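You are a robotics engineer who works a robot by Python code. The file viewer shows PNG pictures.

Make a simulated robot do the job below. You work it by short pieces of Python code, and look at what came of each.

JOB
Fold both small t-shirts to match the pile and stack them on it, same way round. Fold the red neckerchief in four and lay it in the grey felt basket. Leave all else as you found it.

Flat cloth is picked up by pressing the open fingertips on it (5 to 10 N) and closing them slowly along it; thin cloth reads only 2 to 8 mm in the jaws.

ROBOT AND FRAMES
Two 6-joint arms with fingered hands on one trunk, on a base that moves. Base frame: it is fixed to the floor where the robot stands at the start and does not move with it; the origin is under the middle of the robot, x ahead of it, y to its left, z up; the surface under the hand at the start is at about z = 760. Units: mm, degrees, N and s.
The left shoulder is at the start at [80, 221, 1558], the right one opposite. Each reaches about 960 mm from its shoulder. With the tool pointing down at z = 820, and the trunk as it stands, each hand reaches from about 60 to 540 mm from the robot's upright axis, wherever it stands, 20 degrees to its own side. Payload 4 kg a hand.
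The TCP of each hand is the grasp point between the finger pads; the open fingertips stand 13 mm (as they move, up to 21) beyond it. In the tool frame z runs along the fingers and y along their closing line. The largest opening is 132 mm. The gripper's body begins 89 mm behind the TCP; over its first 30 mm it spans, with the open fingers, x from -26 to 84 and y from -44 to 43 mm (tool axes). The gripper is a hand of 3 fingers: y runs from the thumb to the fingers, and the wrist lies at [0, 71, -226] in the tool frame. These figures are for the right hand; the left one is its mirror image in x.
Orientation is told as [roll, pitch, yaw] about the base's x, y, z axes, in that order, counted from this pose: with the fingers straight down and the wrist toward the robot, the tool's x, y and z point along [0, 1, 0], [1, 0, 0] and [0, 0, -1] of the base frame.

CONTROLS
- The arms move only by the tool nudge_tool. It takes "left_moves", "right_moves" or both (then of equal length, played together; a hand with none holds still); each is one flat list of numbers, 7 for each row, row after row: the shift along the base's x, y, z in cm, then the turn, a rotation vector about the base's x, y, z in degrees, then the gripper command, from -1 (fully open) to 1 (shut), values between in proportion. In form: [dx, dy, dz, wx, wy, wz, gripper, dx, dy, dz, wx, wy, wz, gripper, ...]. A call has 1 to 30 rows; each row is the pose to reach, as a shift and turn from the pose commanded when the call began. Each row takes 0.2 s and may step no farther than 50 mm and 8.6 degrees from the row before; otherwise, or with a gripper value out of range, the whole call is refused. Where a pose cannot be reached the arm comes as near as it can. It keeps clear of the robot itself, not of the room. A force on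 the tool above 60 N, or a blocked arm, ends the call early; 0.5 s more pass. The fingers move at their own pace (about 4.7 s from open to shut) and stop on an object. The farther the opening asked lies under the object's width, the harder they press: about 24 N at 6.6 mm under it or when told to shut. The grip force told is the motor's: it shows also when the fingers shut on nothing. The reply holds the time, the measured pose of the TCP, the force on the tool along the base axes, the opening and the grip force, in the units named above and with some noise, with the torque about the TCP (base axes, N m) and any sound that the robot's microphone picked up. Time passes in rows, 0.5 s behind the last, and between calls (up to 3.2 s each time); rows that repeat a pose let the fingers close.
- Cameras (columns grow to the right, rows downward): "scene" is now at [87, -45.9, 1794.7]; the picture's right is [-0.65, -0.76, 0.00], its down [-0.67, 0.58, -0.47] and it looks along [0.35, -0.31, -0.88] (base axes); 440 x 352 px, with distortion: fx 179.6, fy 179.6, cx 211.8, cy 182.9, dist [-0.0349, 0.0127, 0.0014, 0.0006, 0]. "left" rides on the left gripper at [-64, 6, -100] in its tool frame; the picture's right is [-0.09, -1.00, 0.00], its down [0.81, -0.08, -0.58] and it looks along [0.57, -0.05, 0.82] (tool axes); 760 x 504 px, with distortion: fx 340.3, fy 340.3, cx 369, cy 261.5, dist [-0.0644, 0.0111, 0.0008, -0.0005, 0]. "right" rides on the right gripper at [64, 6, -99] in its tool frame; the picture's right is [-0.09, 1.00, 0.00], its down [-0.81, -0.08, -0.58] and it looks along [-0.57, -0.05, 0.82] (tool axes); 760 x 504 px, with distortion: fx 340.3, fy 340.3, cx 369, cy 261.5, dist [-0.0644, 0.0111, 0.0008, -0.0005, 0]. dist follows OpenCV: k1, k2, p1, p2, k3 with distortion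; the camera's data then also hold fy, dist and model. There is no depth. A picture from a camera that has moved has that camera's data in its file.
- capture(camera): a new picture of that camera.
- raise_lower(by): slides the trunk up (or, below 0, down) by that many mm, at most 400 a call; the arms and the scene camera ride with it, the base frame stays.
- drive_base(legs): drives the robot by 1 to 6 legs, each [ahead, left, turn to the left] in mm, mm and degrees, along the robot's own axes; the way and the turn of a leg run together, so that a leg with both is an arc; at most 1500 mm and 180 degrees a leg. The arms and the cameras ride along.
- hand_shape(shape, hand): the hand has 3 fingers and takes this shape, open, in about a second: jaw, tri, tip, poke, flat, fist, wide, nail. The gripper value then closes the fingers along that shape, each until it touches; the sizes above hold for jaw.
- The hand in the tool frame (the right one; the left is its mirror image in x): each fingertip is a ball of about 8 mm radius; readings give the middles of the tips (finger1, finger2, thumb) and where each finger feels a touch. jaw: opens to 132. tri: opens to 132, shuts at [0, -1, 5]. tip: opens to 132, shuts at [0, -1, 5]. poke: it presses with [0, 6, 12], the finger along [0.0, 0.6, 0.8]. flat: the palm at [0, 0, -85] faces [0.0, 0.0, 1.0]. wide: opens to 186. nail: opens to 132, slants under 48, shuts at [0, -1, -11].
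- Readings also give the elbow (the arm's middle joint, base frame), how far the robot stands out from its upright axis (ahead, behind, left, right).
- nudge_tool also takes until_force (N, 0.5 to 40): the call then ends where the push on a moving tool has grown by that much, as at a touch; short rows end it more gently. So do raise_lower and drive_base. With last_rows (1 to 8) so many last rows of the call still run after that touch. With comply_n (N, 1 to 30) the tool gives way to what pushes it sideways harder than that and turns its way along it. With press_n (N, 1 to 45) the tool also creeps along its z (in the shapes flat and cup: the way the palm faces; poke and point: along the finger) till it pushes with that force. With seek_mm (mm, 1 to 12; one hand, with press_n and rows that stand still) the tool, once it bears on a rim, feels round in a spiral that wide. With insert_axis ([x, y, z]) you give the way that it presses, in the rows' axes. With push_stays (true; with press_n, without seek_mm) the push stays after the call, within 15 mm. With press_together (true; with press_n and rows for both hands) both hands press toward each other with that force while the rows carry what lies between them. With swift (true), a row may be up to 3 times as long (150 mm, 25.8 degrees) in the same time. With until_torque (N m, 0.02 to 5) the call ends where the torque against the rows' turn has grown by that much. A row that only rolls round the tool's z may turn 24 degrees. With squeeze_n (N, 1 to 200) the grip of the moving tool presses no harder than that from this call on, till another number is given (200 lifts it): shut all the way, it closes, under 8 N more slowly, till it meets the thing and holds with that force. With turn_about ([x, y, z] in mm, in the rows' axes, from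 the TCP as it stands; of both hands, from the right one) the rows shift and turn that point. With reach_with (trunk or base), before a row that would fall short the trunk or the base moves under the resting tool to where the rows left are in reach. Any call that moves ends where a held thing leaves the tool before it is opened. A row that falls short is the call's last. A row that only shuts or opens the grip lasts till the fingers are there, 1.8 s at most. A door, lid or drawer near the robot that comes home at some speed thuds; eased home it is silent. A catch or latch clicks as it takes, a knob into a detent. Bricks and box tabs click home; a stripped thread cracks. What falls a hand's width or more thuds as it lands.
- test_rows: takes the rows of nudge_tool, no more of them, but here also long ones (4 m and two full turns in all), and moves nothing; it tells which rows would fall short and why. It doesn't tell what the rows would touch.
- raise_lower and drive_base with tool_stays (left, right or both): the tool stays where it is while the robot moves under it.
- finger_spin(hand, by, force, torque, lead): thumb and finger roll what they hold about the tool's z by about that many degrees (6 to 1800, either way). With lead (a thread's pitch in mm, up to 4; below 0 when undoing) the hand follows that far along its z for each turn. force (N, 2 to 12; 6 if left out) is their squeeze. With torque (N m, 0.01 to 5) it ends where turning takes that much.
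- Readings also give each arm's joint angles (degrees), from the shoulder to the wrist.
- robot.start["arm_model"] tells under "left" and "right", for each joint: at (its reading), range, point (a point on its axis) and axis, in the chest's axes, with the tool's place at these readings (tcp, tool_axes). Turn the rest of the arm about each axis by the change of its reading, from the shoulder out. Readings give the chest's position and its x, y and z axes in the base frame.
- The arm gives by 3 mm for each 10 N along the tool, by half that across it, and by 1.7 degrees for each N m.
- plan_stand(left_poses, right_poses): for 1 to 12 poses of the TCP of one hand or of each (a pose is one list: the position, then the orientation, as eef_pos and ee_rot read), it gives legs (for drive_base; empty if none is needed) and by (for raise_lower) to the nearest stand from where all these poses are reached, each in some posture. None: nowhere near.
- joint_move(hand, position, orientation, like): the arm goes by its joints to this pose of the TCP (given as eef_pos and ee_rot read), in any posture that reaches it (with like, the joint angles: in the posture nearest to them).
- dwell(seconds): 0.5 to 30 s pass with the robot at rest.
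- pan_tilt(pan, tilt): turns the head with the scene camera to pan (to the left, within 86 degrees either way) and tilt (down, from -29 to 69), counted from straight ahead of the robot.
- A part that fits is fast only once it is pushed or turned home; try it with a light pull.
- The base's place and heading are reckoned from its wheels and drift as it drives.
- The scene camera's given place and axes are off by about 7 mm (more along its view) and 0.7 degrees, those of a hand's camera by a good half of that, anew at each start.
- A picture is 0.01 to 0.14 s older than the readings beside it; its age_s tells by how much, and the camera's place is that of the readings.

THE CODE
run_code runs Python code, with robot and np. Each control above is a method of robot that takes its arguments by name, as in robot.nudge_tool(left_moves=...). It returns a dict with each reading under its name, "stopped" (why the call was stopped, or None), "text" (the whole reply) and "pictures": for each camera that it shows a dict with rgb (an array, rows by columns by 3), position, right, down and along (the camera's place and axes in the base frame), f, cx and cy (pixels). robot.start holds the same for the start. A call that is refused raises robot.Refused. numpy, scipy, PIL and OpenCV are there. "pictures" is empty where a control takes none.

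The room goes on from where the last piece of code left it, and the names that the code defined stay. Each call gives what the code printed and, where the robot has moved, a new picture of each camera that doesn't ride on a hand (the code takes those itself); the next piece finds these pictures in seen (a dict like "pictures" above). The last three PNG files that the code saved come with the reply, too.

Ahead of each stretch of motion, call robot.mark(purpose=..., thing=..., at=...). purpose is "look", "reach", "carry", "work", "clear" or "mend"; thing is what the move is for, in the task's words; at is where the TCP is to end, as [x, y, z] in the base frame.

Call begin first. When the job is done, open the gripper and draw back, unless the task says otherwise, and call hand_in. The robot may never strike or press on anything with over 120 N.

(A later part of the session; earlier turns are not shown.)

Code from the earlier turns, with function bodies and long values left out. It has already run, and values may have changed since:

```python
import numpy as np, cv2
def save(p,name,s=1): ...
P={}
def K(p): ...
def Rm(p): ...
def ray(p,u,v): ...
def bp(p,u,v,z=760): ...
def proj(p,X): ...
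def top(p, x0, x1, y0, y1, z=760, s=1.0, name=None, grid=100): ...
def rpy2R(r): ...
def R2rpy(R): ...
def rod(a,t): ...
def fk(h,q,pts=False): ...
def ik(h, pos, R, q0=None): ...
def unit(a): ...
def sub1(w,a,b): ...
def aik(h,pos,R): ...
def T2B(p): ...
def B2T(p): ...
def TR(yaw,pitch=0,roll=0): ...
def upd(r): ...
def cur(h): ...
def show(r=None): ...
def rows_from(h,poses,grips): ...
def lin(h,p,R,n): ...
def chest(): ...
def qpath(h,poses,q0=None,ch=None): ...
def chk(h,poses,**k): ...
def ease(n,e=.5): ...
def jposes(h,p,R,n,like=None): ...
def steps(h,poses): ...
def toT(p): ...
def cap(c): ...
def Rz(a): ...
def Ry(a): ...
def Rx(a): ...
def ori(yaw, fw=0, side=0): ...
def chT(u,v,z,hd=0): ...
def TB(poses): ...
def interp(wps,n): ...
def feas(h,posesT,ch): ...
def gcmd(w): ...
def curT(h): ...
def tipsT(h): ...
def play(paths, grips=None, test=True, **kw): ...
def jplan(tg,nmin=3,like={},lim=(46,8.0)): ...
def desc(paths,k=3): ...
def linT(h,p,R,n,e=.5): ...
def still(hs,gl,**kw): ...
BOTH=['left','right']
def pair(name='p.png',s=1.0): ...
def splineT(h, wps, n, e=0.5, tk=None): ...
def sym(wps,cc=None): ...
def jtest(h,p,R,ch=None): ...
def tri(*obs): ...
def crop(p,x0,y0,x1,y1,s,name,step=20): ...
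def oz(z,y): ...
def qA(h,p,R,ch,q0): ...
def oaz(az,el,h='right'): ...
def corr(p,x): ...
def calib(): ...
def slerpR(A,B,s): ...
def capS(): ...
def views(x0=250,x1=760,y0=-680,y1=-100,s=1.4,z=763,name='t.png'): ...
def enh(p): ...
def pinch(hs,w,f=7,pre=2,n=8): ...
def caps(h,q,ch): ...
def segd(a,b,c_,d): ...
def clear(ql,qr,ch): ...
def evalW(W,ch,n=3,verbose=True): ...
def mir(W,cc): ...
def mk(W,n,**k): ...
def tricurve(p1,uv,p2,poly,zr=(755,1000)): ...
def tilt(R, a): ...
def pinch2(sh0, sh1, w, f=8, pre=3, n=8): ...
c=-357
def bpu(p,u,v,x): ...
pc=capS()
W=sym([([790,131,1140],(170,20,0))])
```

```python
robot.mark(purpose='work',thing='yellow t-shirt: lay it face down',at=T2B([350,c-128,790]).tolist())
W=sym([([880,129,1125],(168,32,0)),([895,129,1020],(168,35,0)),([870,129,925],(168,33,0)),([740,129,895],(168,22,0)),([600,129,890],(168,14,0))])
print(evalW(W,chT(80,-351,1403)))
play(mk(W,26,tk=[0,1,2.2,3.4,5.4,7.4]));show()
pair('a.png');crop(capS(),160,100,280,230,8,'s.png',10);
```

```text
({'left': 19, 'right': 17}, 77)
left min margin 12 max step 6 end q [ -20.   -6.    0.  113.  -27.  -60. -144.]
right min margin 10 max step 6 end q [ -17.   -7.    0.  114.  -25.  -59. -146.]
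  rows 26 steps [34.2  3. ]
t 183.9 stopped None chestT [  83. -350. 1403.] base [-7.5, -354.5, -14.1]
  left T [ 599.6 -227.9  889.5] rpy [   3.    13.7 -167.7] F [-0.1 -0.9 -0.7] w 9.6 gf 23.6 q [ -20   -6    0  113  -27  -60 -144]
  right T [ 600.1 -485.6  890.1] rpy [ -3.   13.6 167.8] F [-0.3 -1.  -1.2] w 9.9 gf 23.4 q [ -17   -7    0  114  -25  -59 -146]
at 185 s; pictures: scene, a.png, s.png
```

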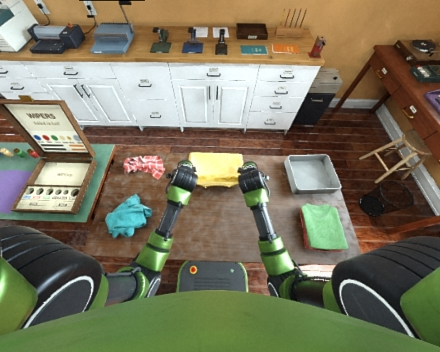

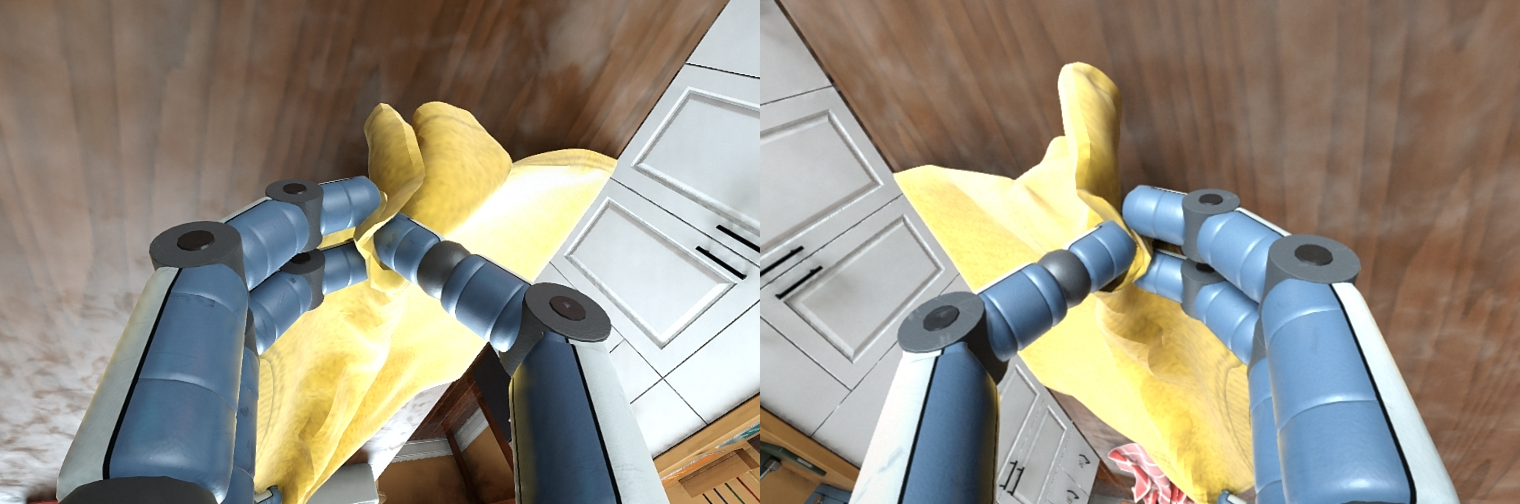

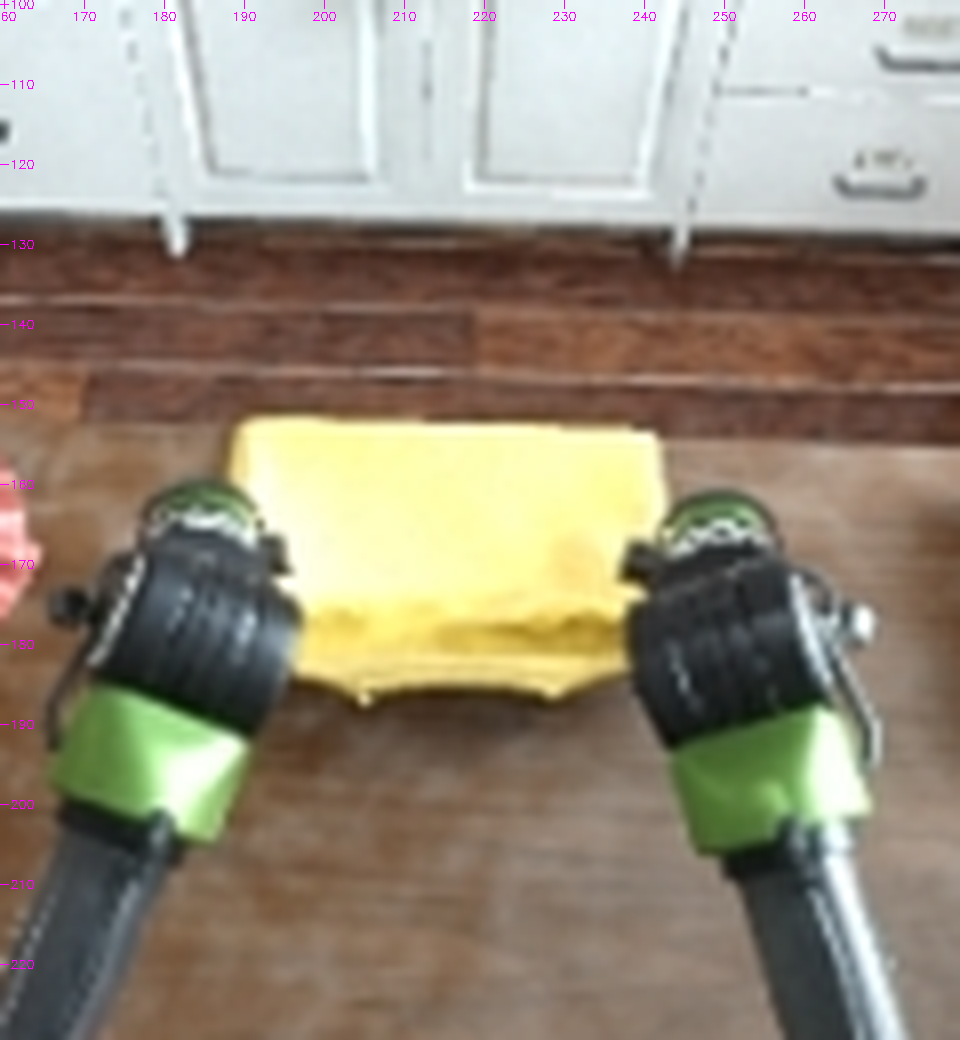

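```python
W=sym([([470,129,880],(160,4,0)),([400,130,850],(145,-3,0)),([378,130,815],(135,-4,0)),([375,130,783],(130,0,0))])
print(evalW(W,chT(80,-351,1403)))
play(mk(W,14));show()
pair('a.png');top(capS(),200,900,-800,50,s=1.5,name='s.png');
```

```text
({'left': 21, 'right': 21}, 19)
left min margin 21 max step 6 end q [-42. -23.   0. 114. -40. -92. -89.]
right min margin 20 max step 6 end q [-38. -25.   0. 115. -40. -89. -91.]
  rows 14 steps [25.7  5.1]
t 188.3 stopped None chestT [  81. -350. 1403.] base [-7.5, -354.5, -14.1]
  left T [ 375.1 -226.8  784.4] rpy [-1.000e-01 -1.000e-01 -1.304e+02] F [0.4 0.  0.8] w 9.6 gf 23.5 q [-42 -23   0 114 -40 -92 -89]
  right T [ 374.3 -486.8  783.5] rpy [ 1.000e-01 -1.000e-01  1.302e+02] F [ 0.1 -0.2  1. ] w 9.6 gf 23.8 q [-39 -25   0 115 -40 -90 -91]
at 189 s; pictures: scene, a.png, s.png
```

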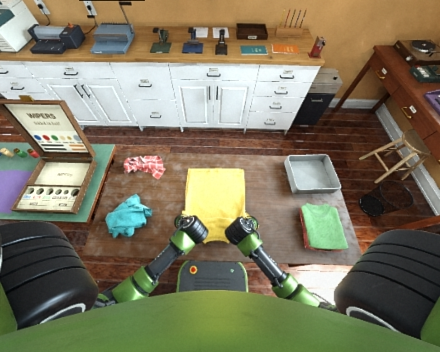

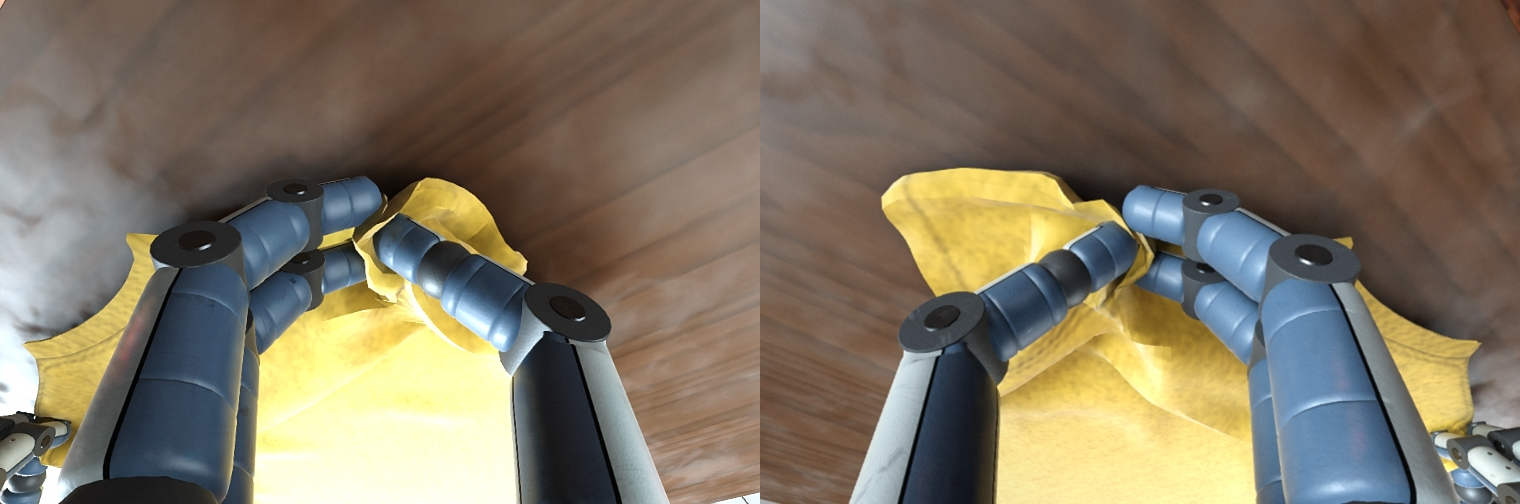

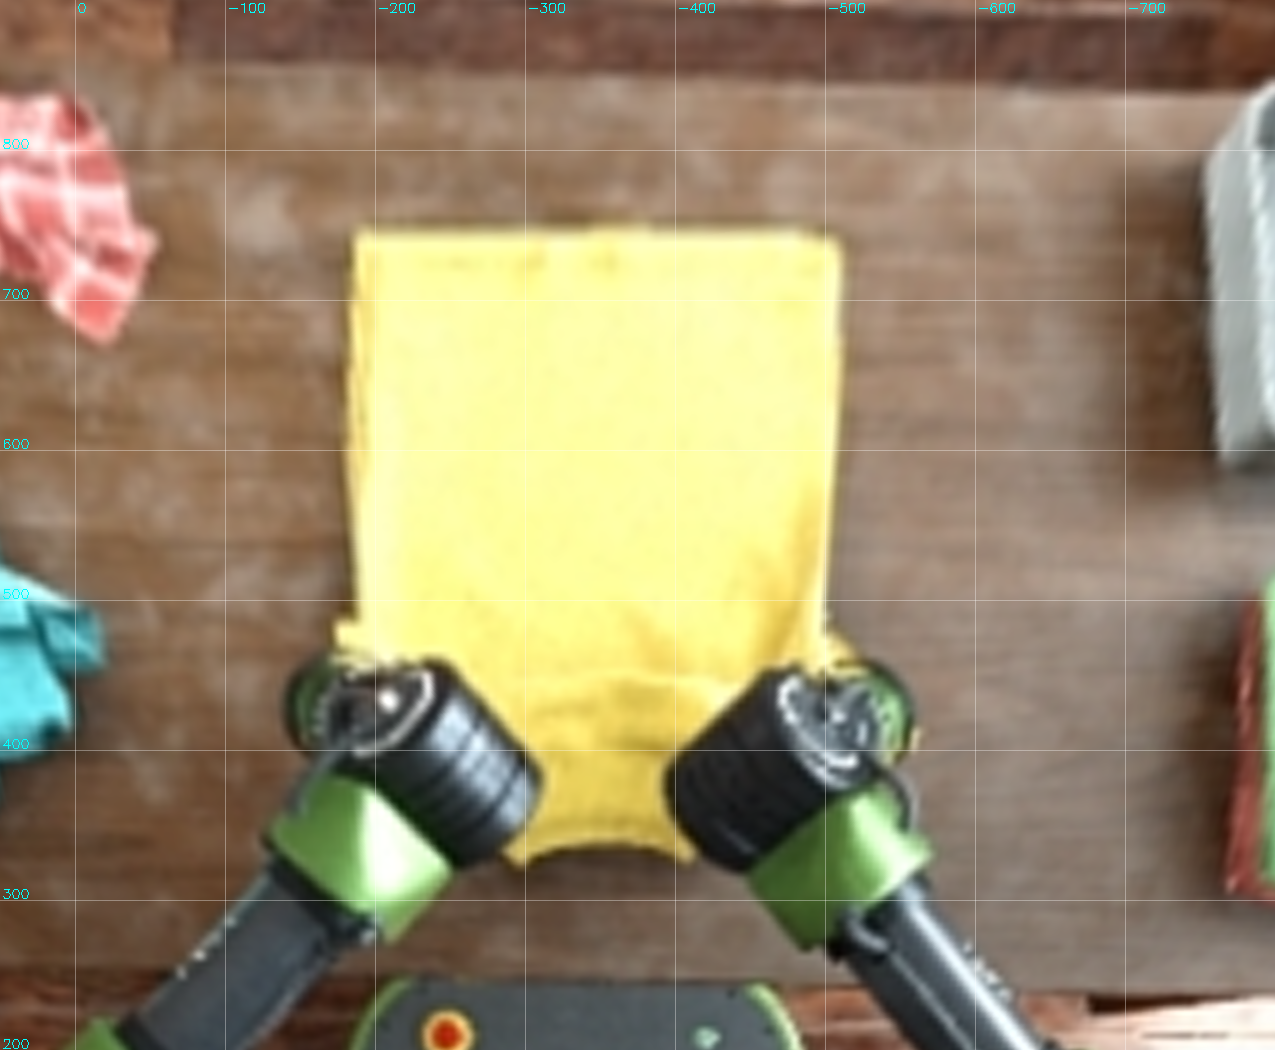

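```python
W=sym([([355,129,778],(126,0,0))])
play(mk(W,3),test=False)
W=sym([([362,145,777],(120,0,0)),([370,166,777.5],(116,0,0))])
play(mk(W,9,e=0),{h:list(np.linspace(gcmd(20),gcmd(84),9)) for h in BOTH});show()
W=sym([([372,172,815],(120,0,0)),([420,200,880],(160,0,0))])
play(mk(W,8),{h:gcmd(60) for h in BOTH});show()
pair('a.png');views(250,760,-650,-80);top(capS(),200,900,-800,50,s=1.5,name='s.png');
```

```text
left min margin 20 max step 3 end q [-45. -24.   0. 113. -40. -95. -83.]
right min margin 22 max step 3 end q [-42. -26.   0. 115. -40. -93. -84.]
  rows 3 steps [8.6 1.8]
left min margin 19 max step 2 end q [-35. -24.   0. 113. -40. -95. -83.]
right min margin 21 max step 2 end q [-31. -26.   0. 114. -40. -92. -85.]
  rows 9 steps [6.3 1.3]
t 193.5 stopped None chestT [  81. -350. 1403.] base [-7.5, -354.5, -14.1]
  left T [ 370.3 -191.2  777.1] rpy [-1.000e-01  0.000e+00 -1.161e+02] F [ 0.1 -0.9  0.2] w 83.8 gf 0.0 q [-35 -25   0 114 -40 -95 -82]
  right T [ 370.1 -523.3  777.5] rpy [-1.000e-01  0.000e+00  1.157e+02] F [0.1 0.2 0.1] w 63.0 gf 1.1 q [-32 -26   0 115 -40 -93 -84]
left min margin 15 max step 10 end q [ -15.  -27.    0.  132.  -23.  -72. -144.]
right min margin 14 max step 10 end q [ -10.  -28.    0.  133.  -20.  -70. -149.]
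  rows 8 steps [23.8  7.6]
STOPPED stopped in row 3 (right hand): the held thing left the tool; the commanded pose is now the measured one
t 194.8 stopped stopped in row 3 (right hand): the held thing left the tool; the commanded pose is now the measured one chestT [  81. -350. 1403.] base [-7.5, -354.5, -14.1]
  left T [ 375.8 -179.   835.1] rpy [ 1.000e-01 -1.000e-01 -1.256e+02] F [ 0.  -0.1 -0.1] w 59.4 gf 0.1 q [-32 -27   0 125 -40 -93 -98]
  right T [ 376.5 -535.1  834.7] rpy [  0.5   0.2 125.8] F [-0.3 -0.2 -0.9] w 59.7 gf 0.0 q [ -28  -29    0  126  -40  -91 -101]
at 195 s; pictures: scene, a.png, t.png, s.png
```

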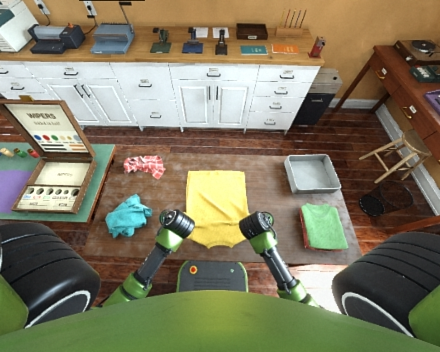

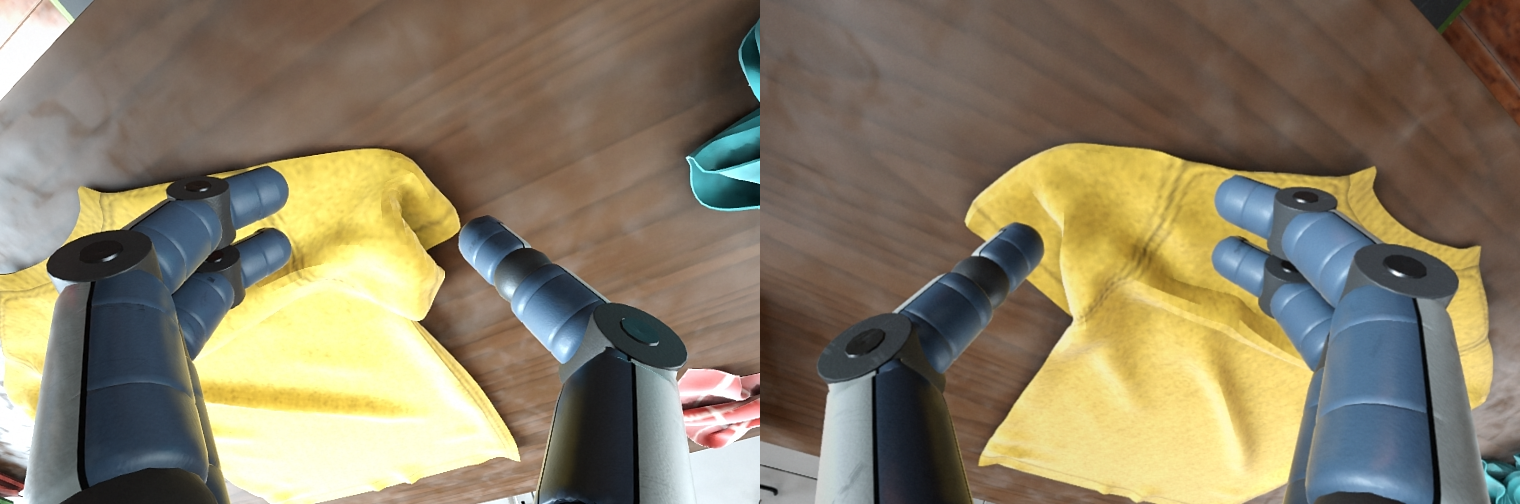

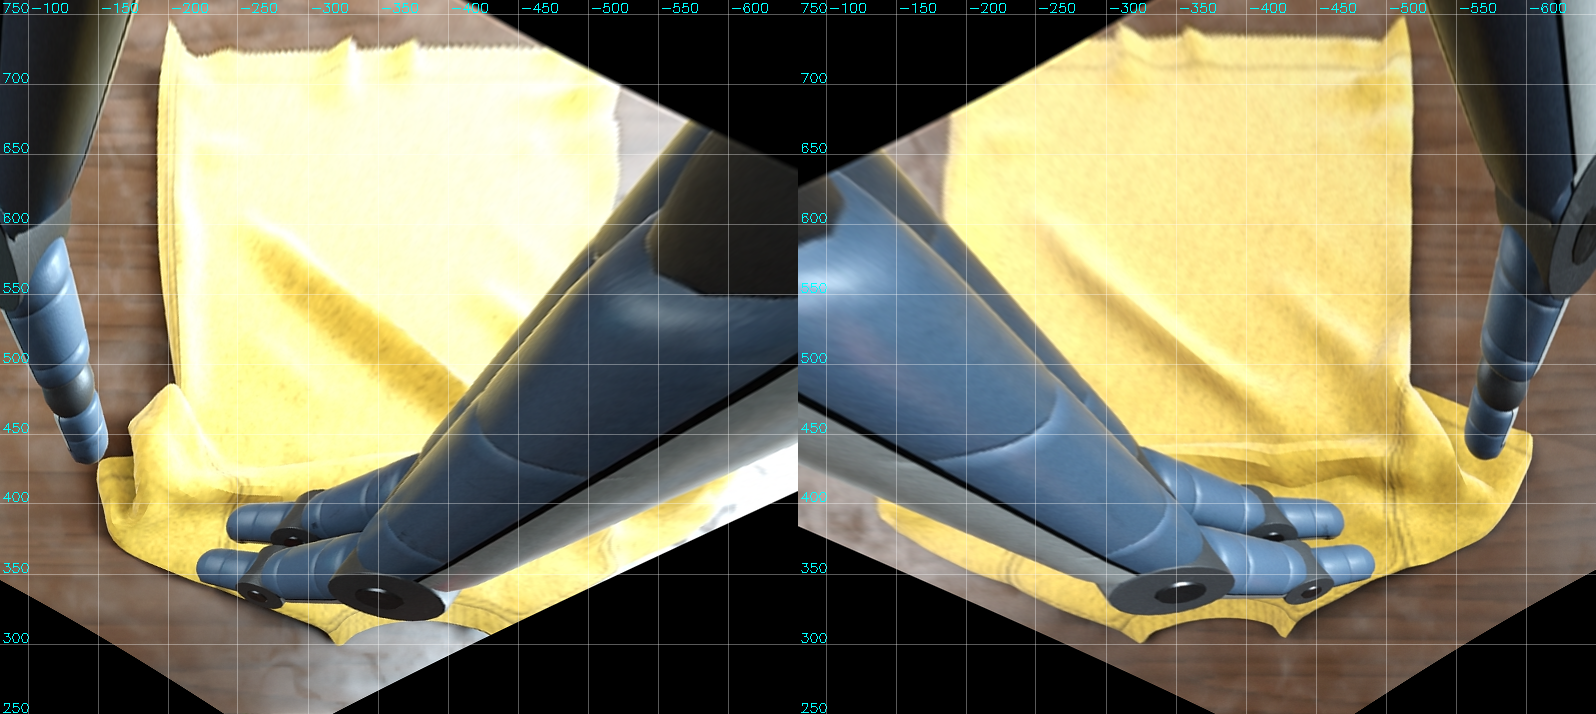

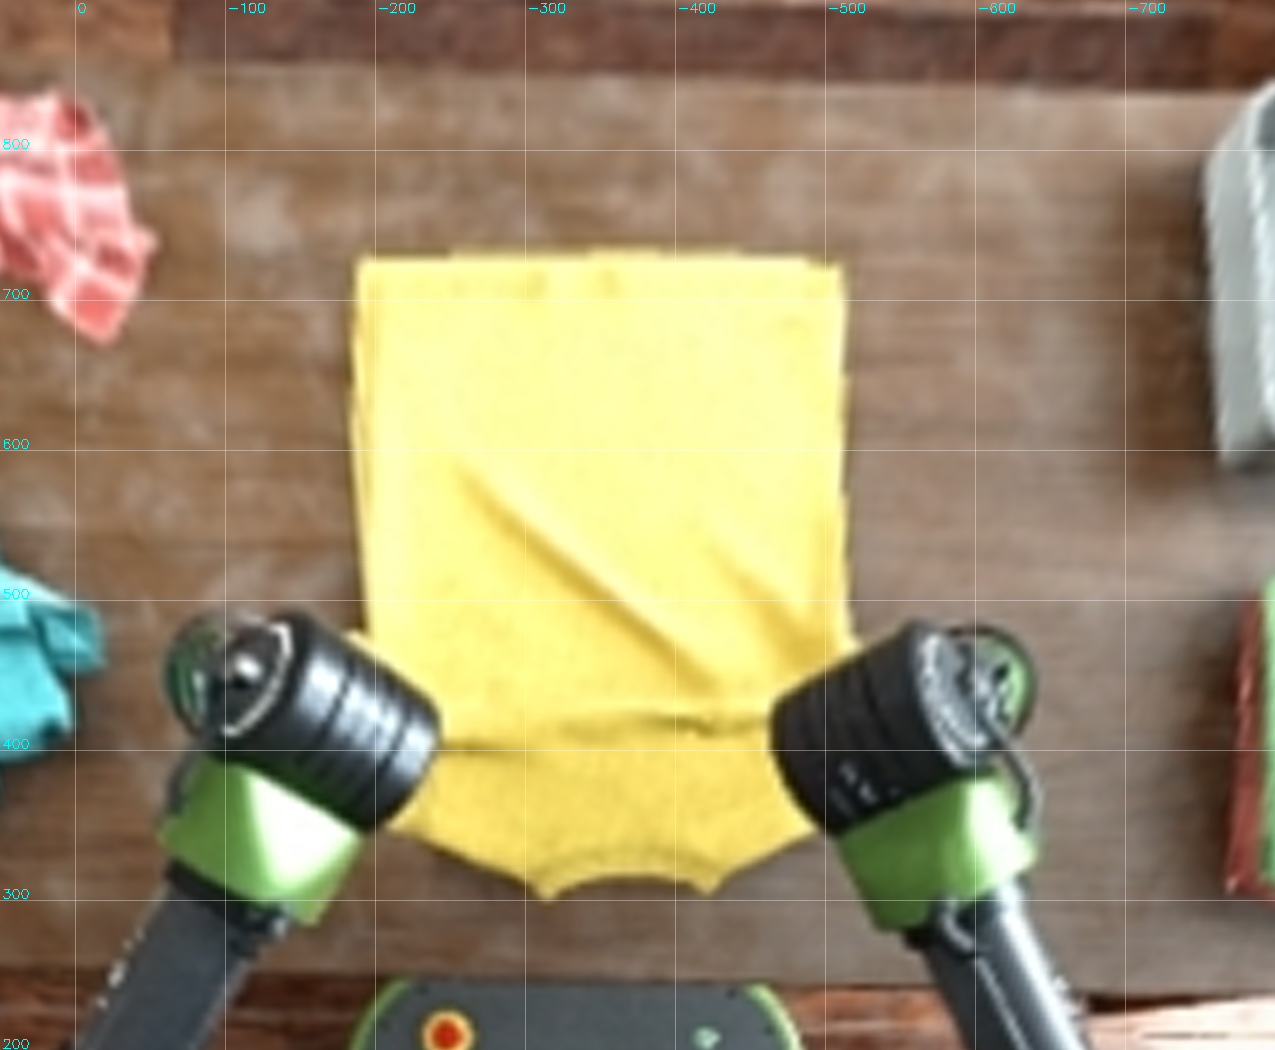

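```python
robot.mark(purpose='reach',thing='yellow t-shirt, right sleeve and hem corner',at=T2B([420,-579,777]).tolist())
RL=tilt(ori(-178),1.5);RR=tilt(ori(150),1.5)
W={'left':[([520,-290,865],ori(-160)),([680,-490,830],RL),([688,-501,795],RL),([688,-501,783],RL)],
   'right':[([395,-570,850],ori(140)),([415,-582,830],RR),([419,-578,797],RR),([419,-578,783],RR)]}
play(mk(W,14,tk=[0,5,11,13.5,15]),{'left':gcmd(42),'right':gcmd(42)});show()
pair('a.png')
```

```text
left min margin 21 max step 10 end q [ -39.   46.    0.   23.  -36.  -44. -118.]
right min margin 18 max step 3 end q [  -6.  -27.    0.  116.  -25.  -60. -136.]
  rows 23 steps [44.1  4.6]
t 200.7 stopped None chestT [  83. -351. 1403.] base [-7.5, -354.5, -14.1]
  left T [ 687.5 -500.9  782.9] rpy [  -0.3   -1.6 -177.9] F [ 0.2 -0.5  0.4] w 42.6 gf 0.1 q [ -39   42    0   30  -34  -47 -121]
  right T [ 418.8 -578.1  782.9] rpy [  0.   -1.3 149.9] F [0.3 0.3 0.3] w 42.2 gf 0.1 q [  -7  -28    0  117  -26  -60 -135]
at 201 s; pictures: scene, a.png
```

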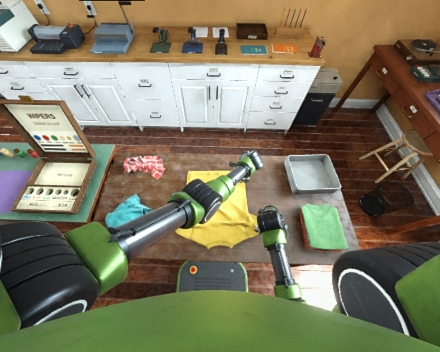

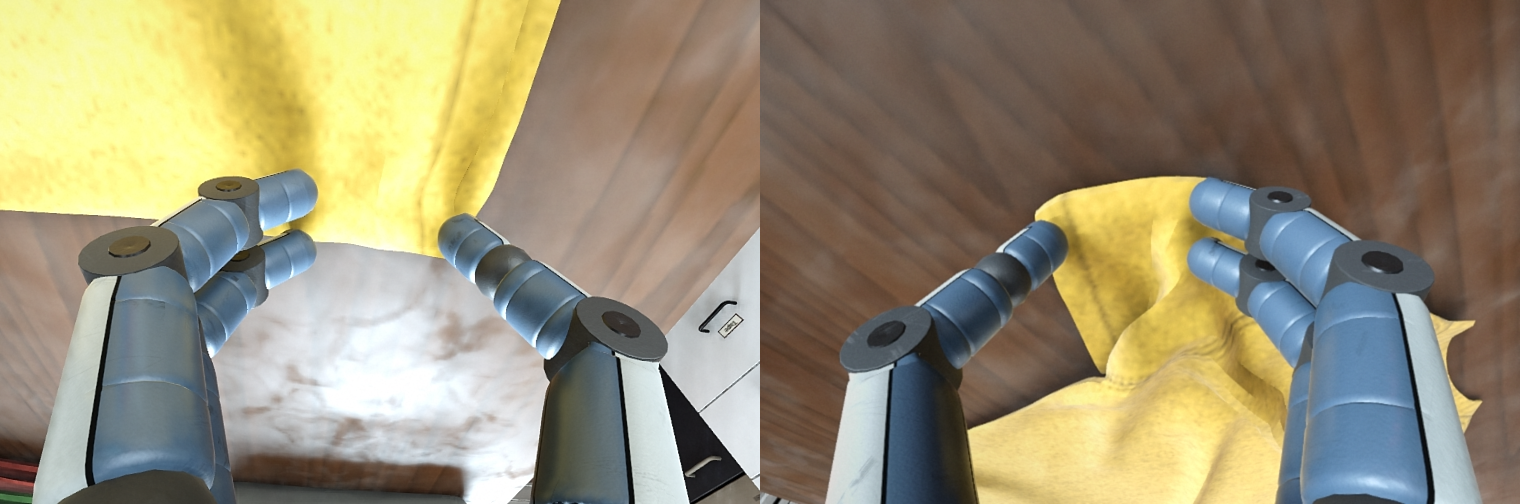

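```python
pinch2({'left':[-3,5,-4],'right':[-5,5,-4]},{'left':[-8,0,0]},42)
pair('a.png')
```

```text
t 204.0 stopped None chestT [  81. -350. 1403.] base [-7.5, -354.5, -14.1]
  left T [ 678.1 -496.1  772.2] rpy [-1.000e-01 -1.400e+00 -1.779e+02] F [ 2.5 -0.8  7. ] w 11.6 gf 24.4 q [ -40   40    0   32  -35  -47 -120]
  right T [ 413.7 -572.1  772.8] rpy [ -0.4  -1.5 149.9] F [-1.2  0.9  9.1] w 10.9 gf 24.6 q [  -8  -28    0  115  -27  -58 -133]
left [[-11.6, 7.2, 2.4], [11.8, 8.9, 2.0], [-0.4, -8.1, 1.3]]
right [[12.0, 8.5, 2.0], [-12.3, 8.7, 2.8], [0.0, -5.4, 0.0]]
at 205 s; pictures: scene, a.png
```

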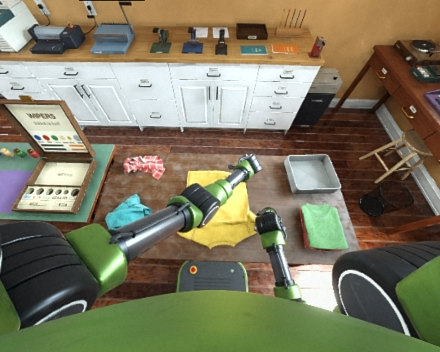

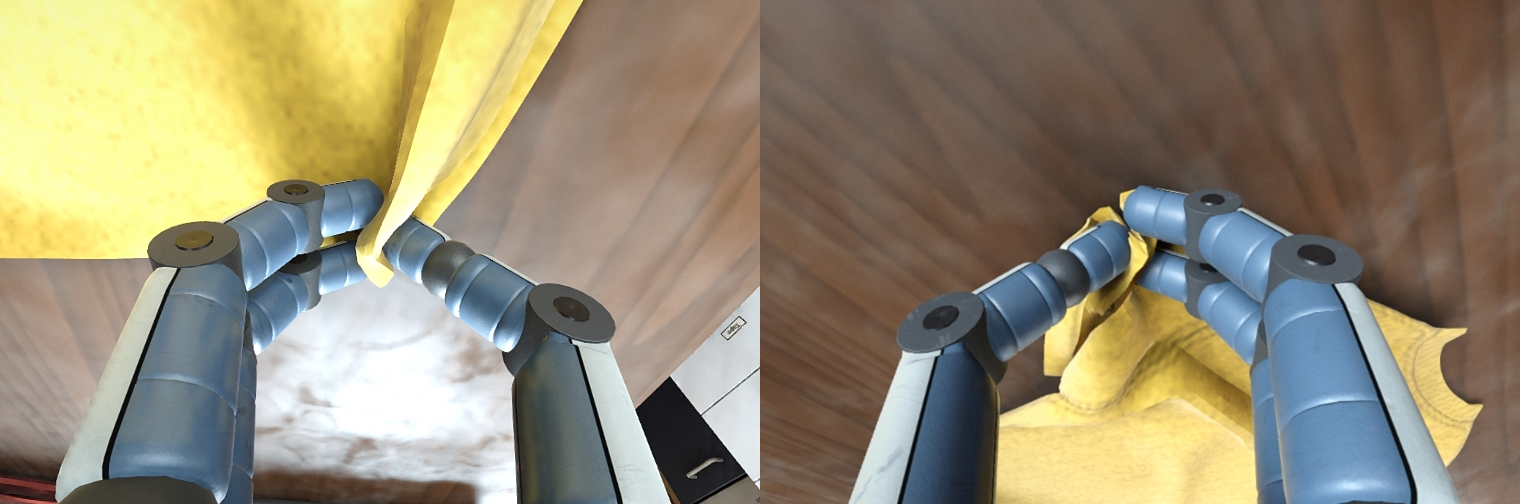

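```python
robot.mark(purpose='work',thing='yellow t-shirt: fold the right side in',at=T2B([410,-385,850]).tolist())
W={'left':[([676,-490,801],(-178,0,-5)),([676,-455,818],(-178,0,-20)),([676,-416,810],(-178,0,-35))],
   'right':[([412,-552,832],(153,0,0)),([410,-470,870],(160,0,0)),([410,-390,856],(165,0,2))]}
print(evalW(W,chT(80,-351,1403)))
play(mk(W,12,tk=[0,1,2.2,3.3]));show()
pair('a.png');pc=capS();top(pc,200,900,-800,50,s=1.5,name='s.png');views(250,760,-650,-80,z=770)
```

```text
({'left': 18, 'right': 18}, 56)
left min margin 18 max step 6 end q [ -20.   16.    0.   71.   17.  -39. -154.]
right min margin 18 max step 6 end q [ -46.  -18.    0.  122.  -33.  -83. -120.]
  rows 12 steps [28.9  4.9]
t 208.1 stopped None chestT [  83. -350. 1403.] base [-7.5, -354.5, -14.1]
  left T [ 673.7 -415.6  806.6] rpy [  35.1   -1.4 -178.5] F [-0.  -0.2 -0.9] w 10.2 gf 23.9 q [ -20   15    0   72   17  -39 -154]
  right T [ 409.6 -390.2  853.2] rpy [ -1.6  -0.7 165.3] F [ 0.4 -0.7 -0.2] w 10.2 gf 24.3 q [ -47  -18    0  122  -34  -83 -120]
at 208 s; pictures: scene, a.png, s.png, t.png
```

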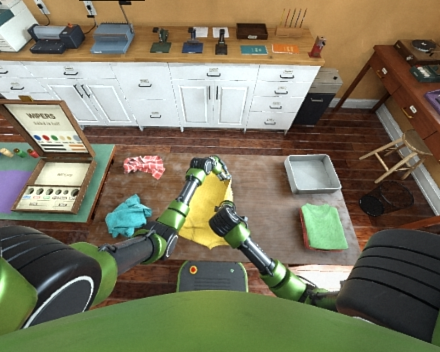

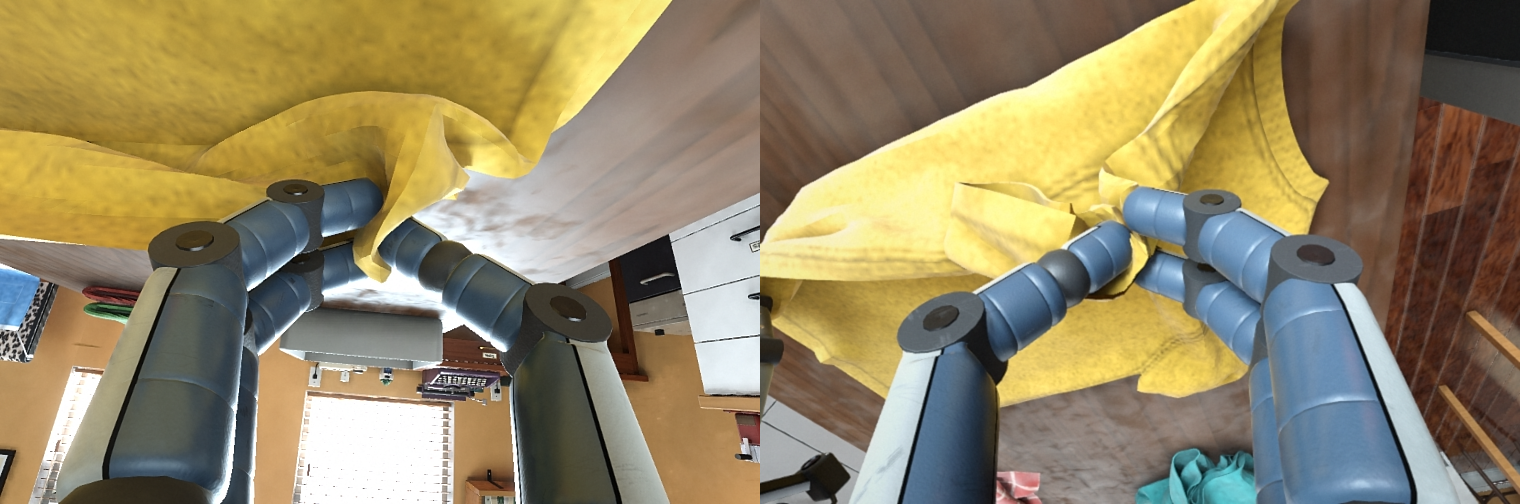

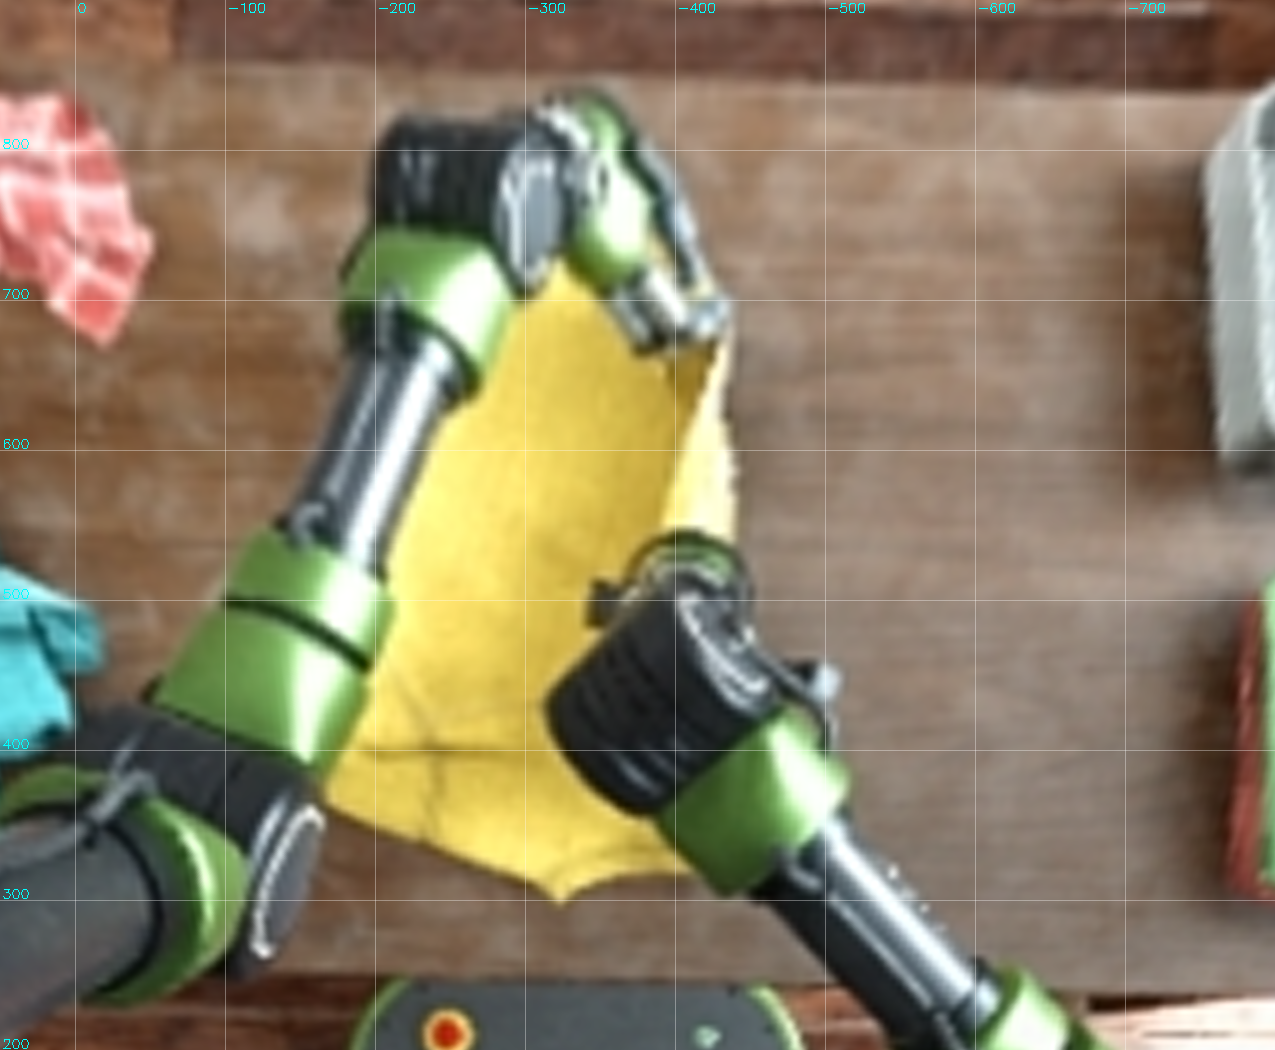

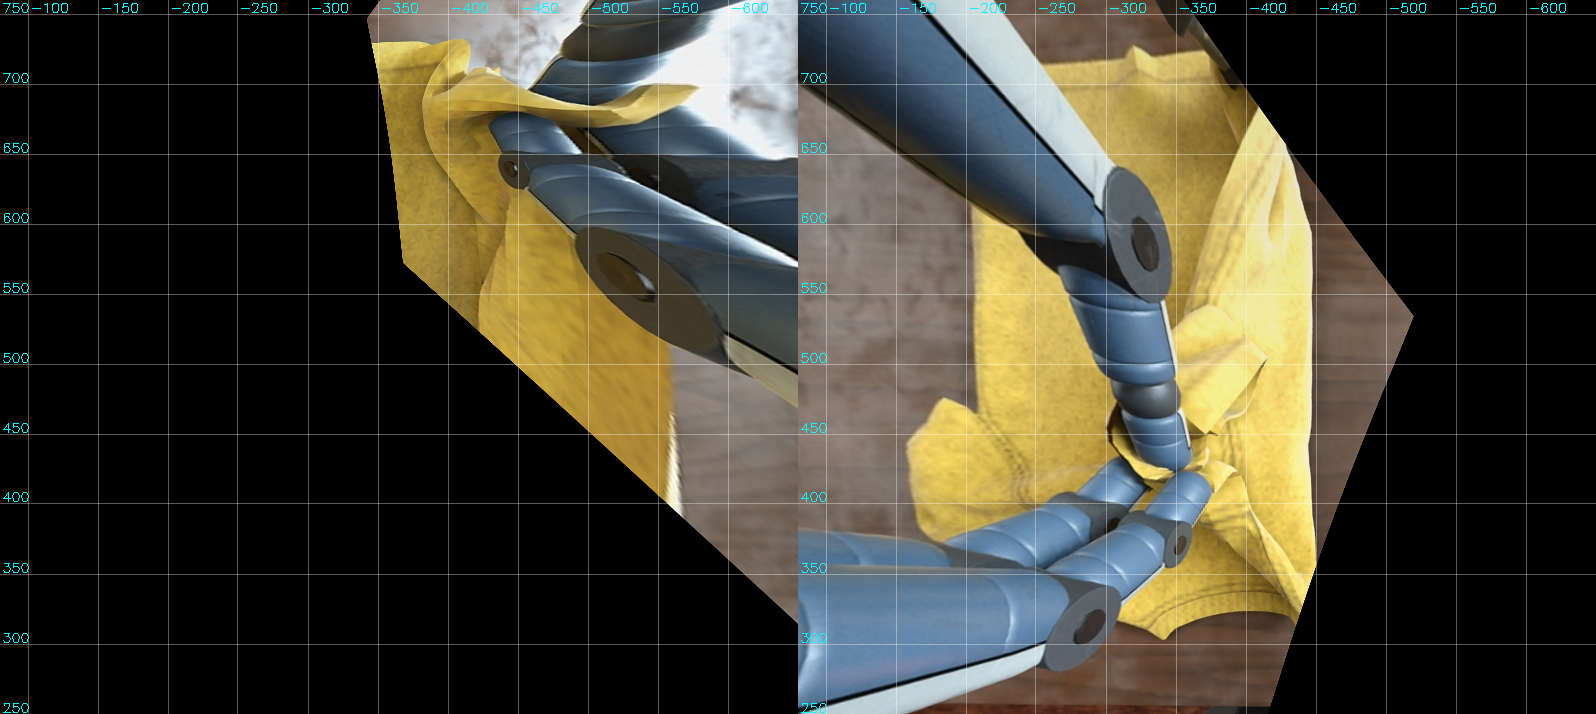

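```python
W={'left':[([674,-420,802],(-178,0,-42)),([674,-420,800],(-178,0,-42)),([674,-400,815],(-178,0,-35)),([676,-370,860],(-175,0,-15))],
   'right':[([410,-378,836],(165,0,4)),([410,-374,834],(165,0,4)),([410,-362,845],(165,0,6)),([440,-420,905],(165,0,0))]}
print(evalW(W,chT(80,-351,1403)))
play(mk(W,15,tk=[0,3,7.5,10.5,15],e=.1),{h:[1,1]+[gcmd(50)]*13 for h in BOTH});show()
pair('a.png');pc=capS();top(pc,200,900,-800,50,s=1.5,name='s.png');views(250,760,-650,-80,z=770)
```

```text
({'left': 10, 'right': 19}, 51)
left min margin 10 max step 6 end q [ -23.   17.    0.   84.   -8.  -60. -145.]
right min margin 19 max step 5 end q [ -38.  -15.    0.  128.  -31.  -87. -132.]
  rows 15 steps [27.5  5.1]
t 212.6 stopped None chestT [  83. -350. 1403.] base [-7.5, -354.5, -14.1]
  left T [ 676.6 -370.8  859.3] rpy [  15.    -1.2 -175.1] F [ 0.1 -0.2 -0.4] w 50.5 gf 0.0 q [ -23   16    0   85   -8  -60 -145]
  right T [ 440.3 -419.8  904.7] rpy [  0.2   0.2 164.9] F [ 0.2  0.4 -0.5] w 50.5 gf 0.0 q [ -39  -15    0  128  -32  -87 -132]
at 213 s; pictures: scene, a.png, s.png, t.png
```

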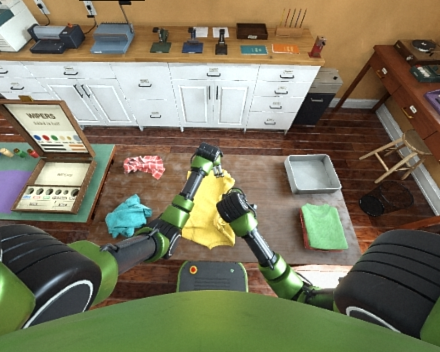

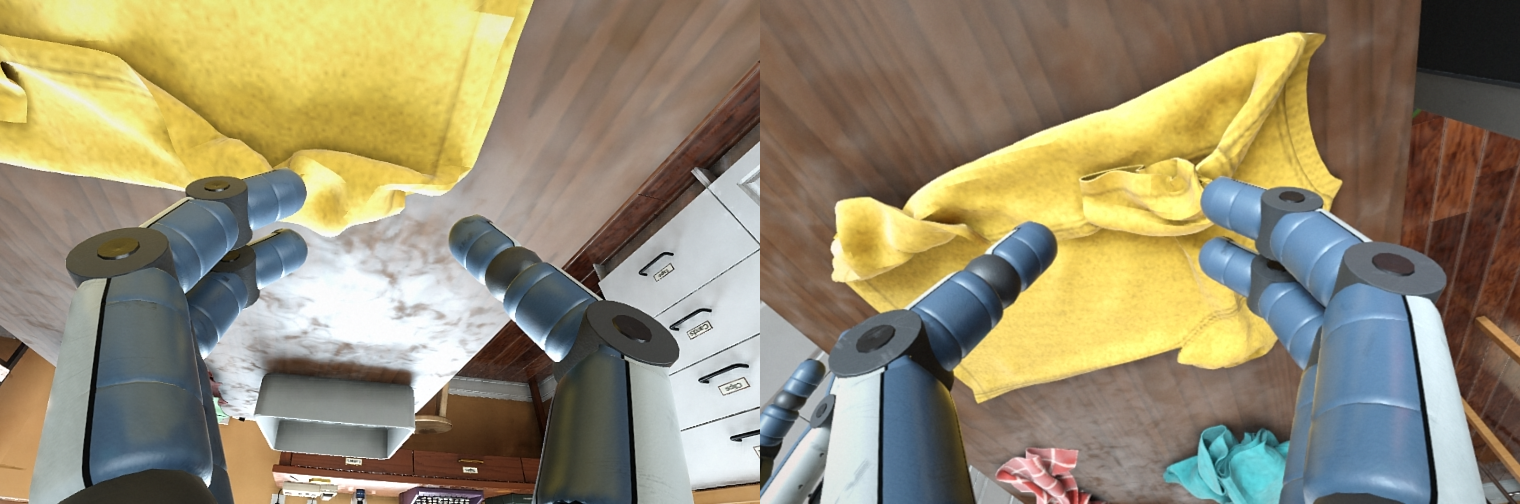

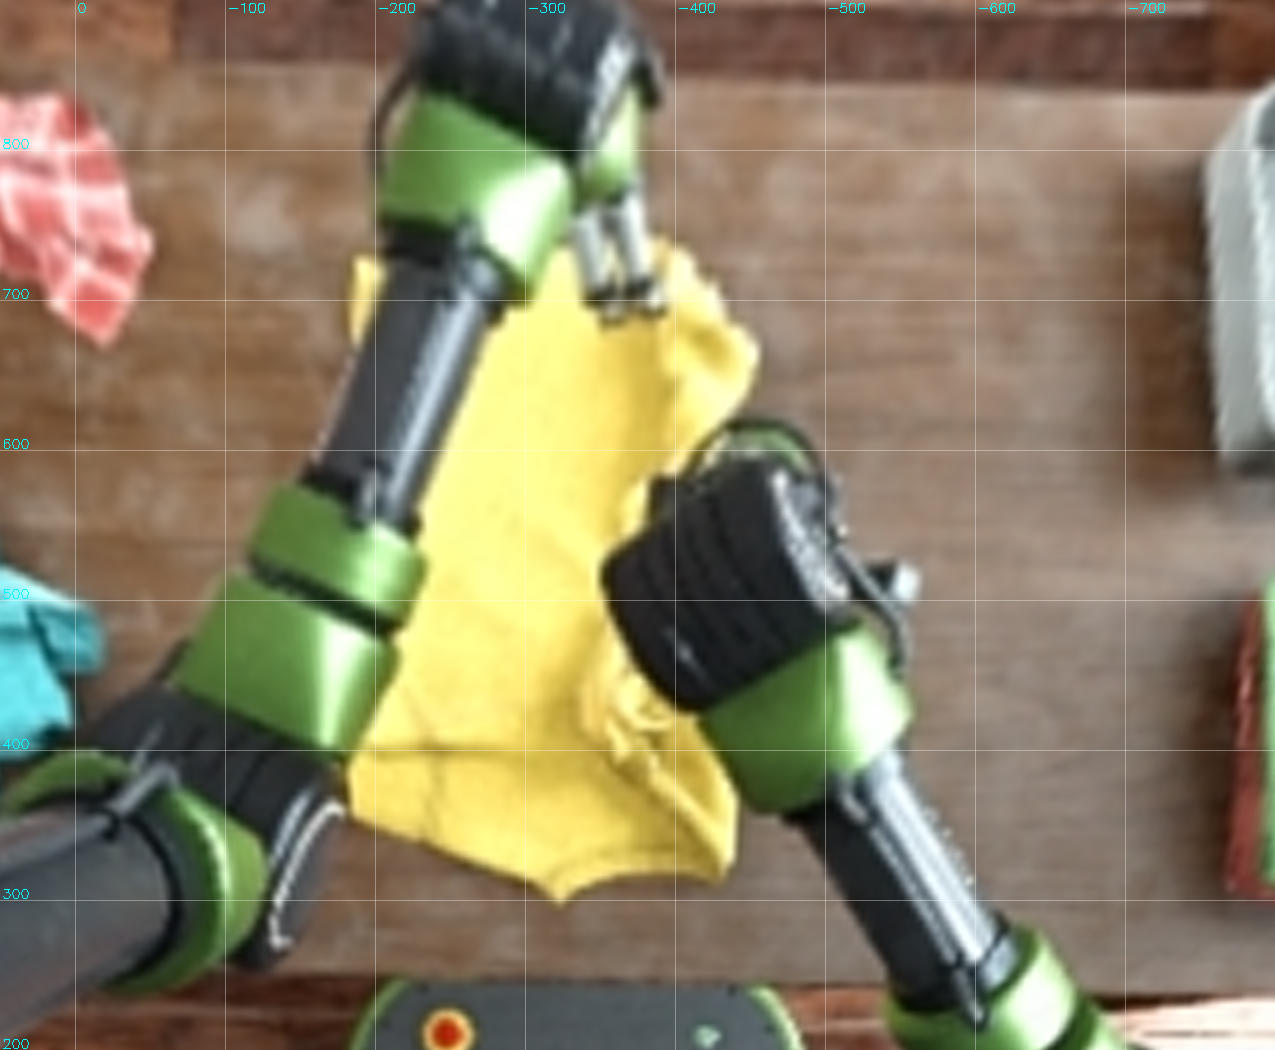

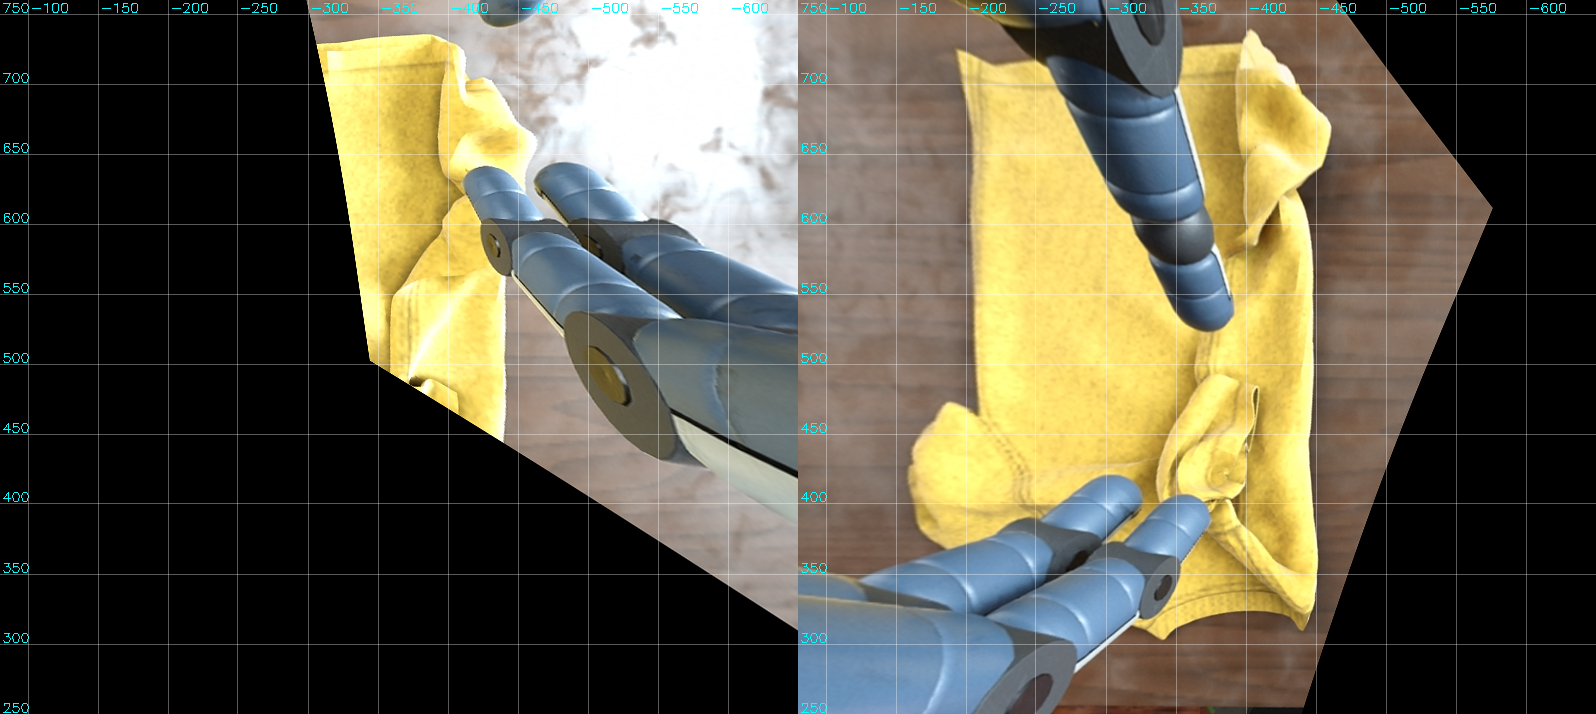

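```python
pr0=P['right'];pl0=P['left']
crop(enh(pr0),280,20,600,260,4,'r.png');crop(enh(pr0),60,160,260,320,5,'l.png')
for st in [(80,-351,1403),(120,-351,1440),(120,-351,1403)]:
  for yaw in [90,105]:
    print(st,yaw,[[round(qA('right',np.array(p,float),ori(yaw,0,sd),chT(*st),None)[1]) for sd in (0,-15,-30)] for p in ([430,-580,776],[430,-460,880],[430,-320,795],[690,-510,776],[690,-380,790])])
```

```text
(80, -351, 1403) 90 [[16, 8, -1], [-12, -17, -21], [-8, -15, -19], [23, 21, -99], [21, -99, -99]]
(80, -351, 1403) 105 [[26, 16, 7], [-3, -9, -14], [-1, -9, -13], [31, 27, -99], [26, -99, -99]]
(120, -351, 1440) 90 [[20, 9, -1], [-9, -17, -23], [-5, -13, -16], [25, 21, -99], [21, -99, -99]]
(120, -351, 1440) 105 [[30, 18, 7], [-1, -9, -16], [1, -7, -12], [33, 28, -99], [27, -99, -99]]
(120, -351, 1403) 90 [[16, 5, -4], [-14, -21, -26], [-11, -18, -23], [19, 15, 14], [14, 14, -99]]
(120, -351, 1403) 105 [[25, 14, 4], [-5, -13, -18], [-4, -12, -17], [27, 23, 19], [20, 17, -99]]
at 213 s; pictures: r.png, l.png
```

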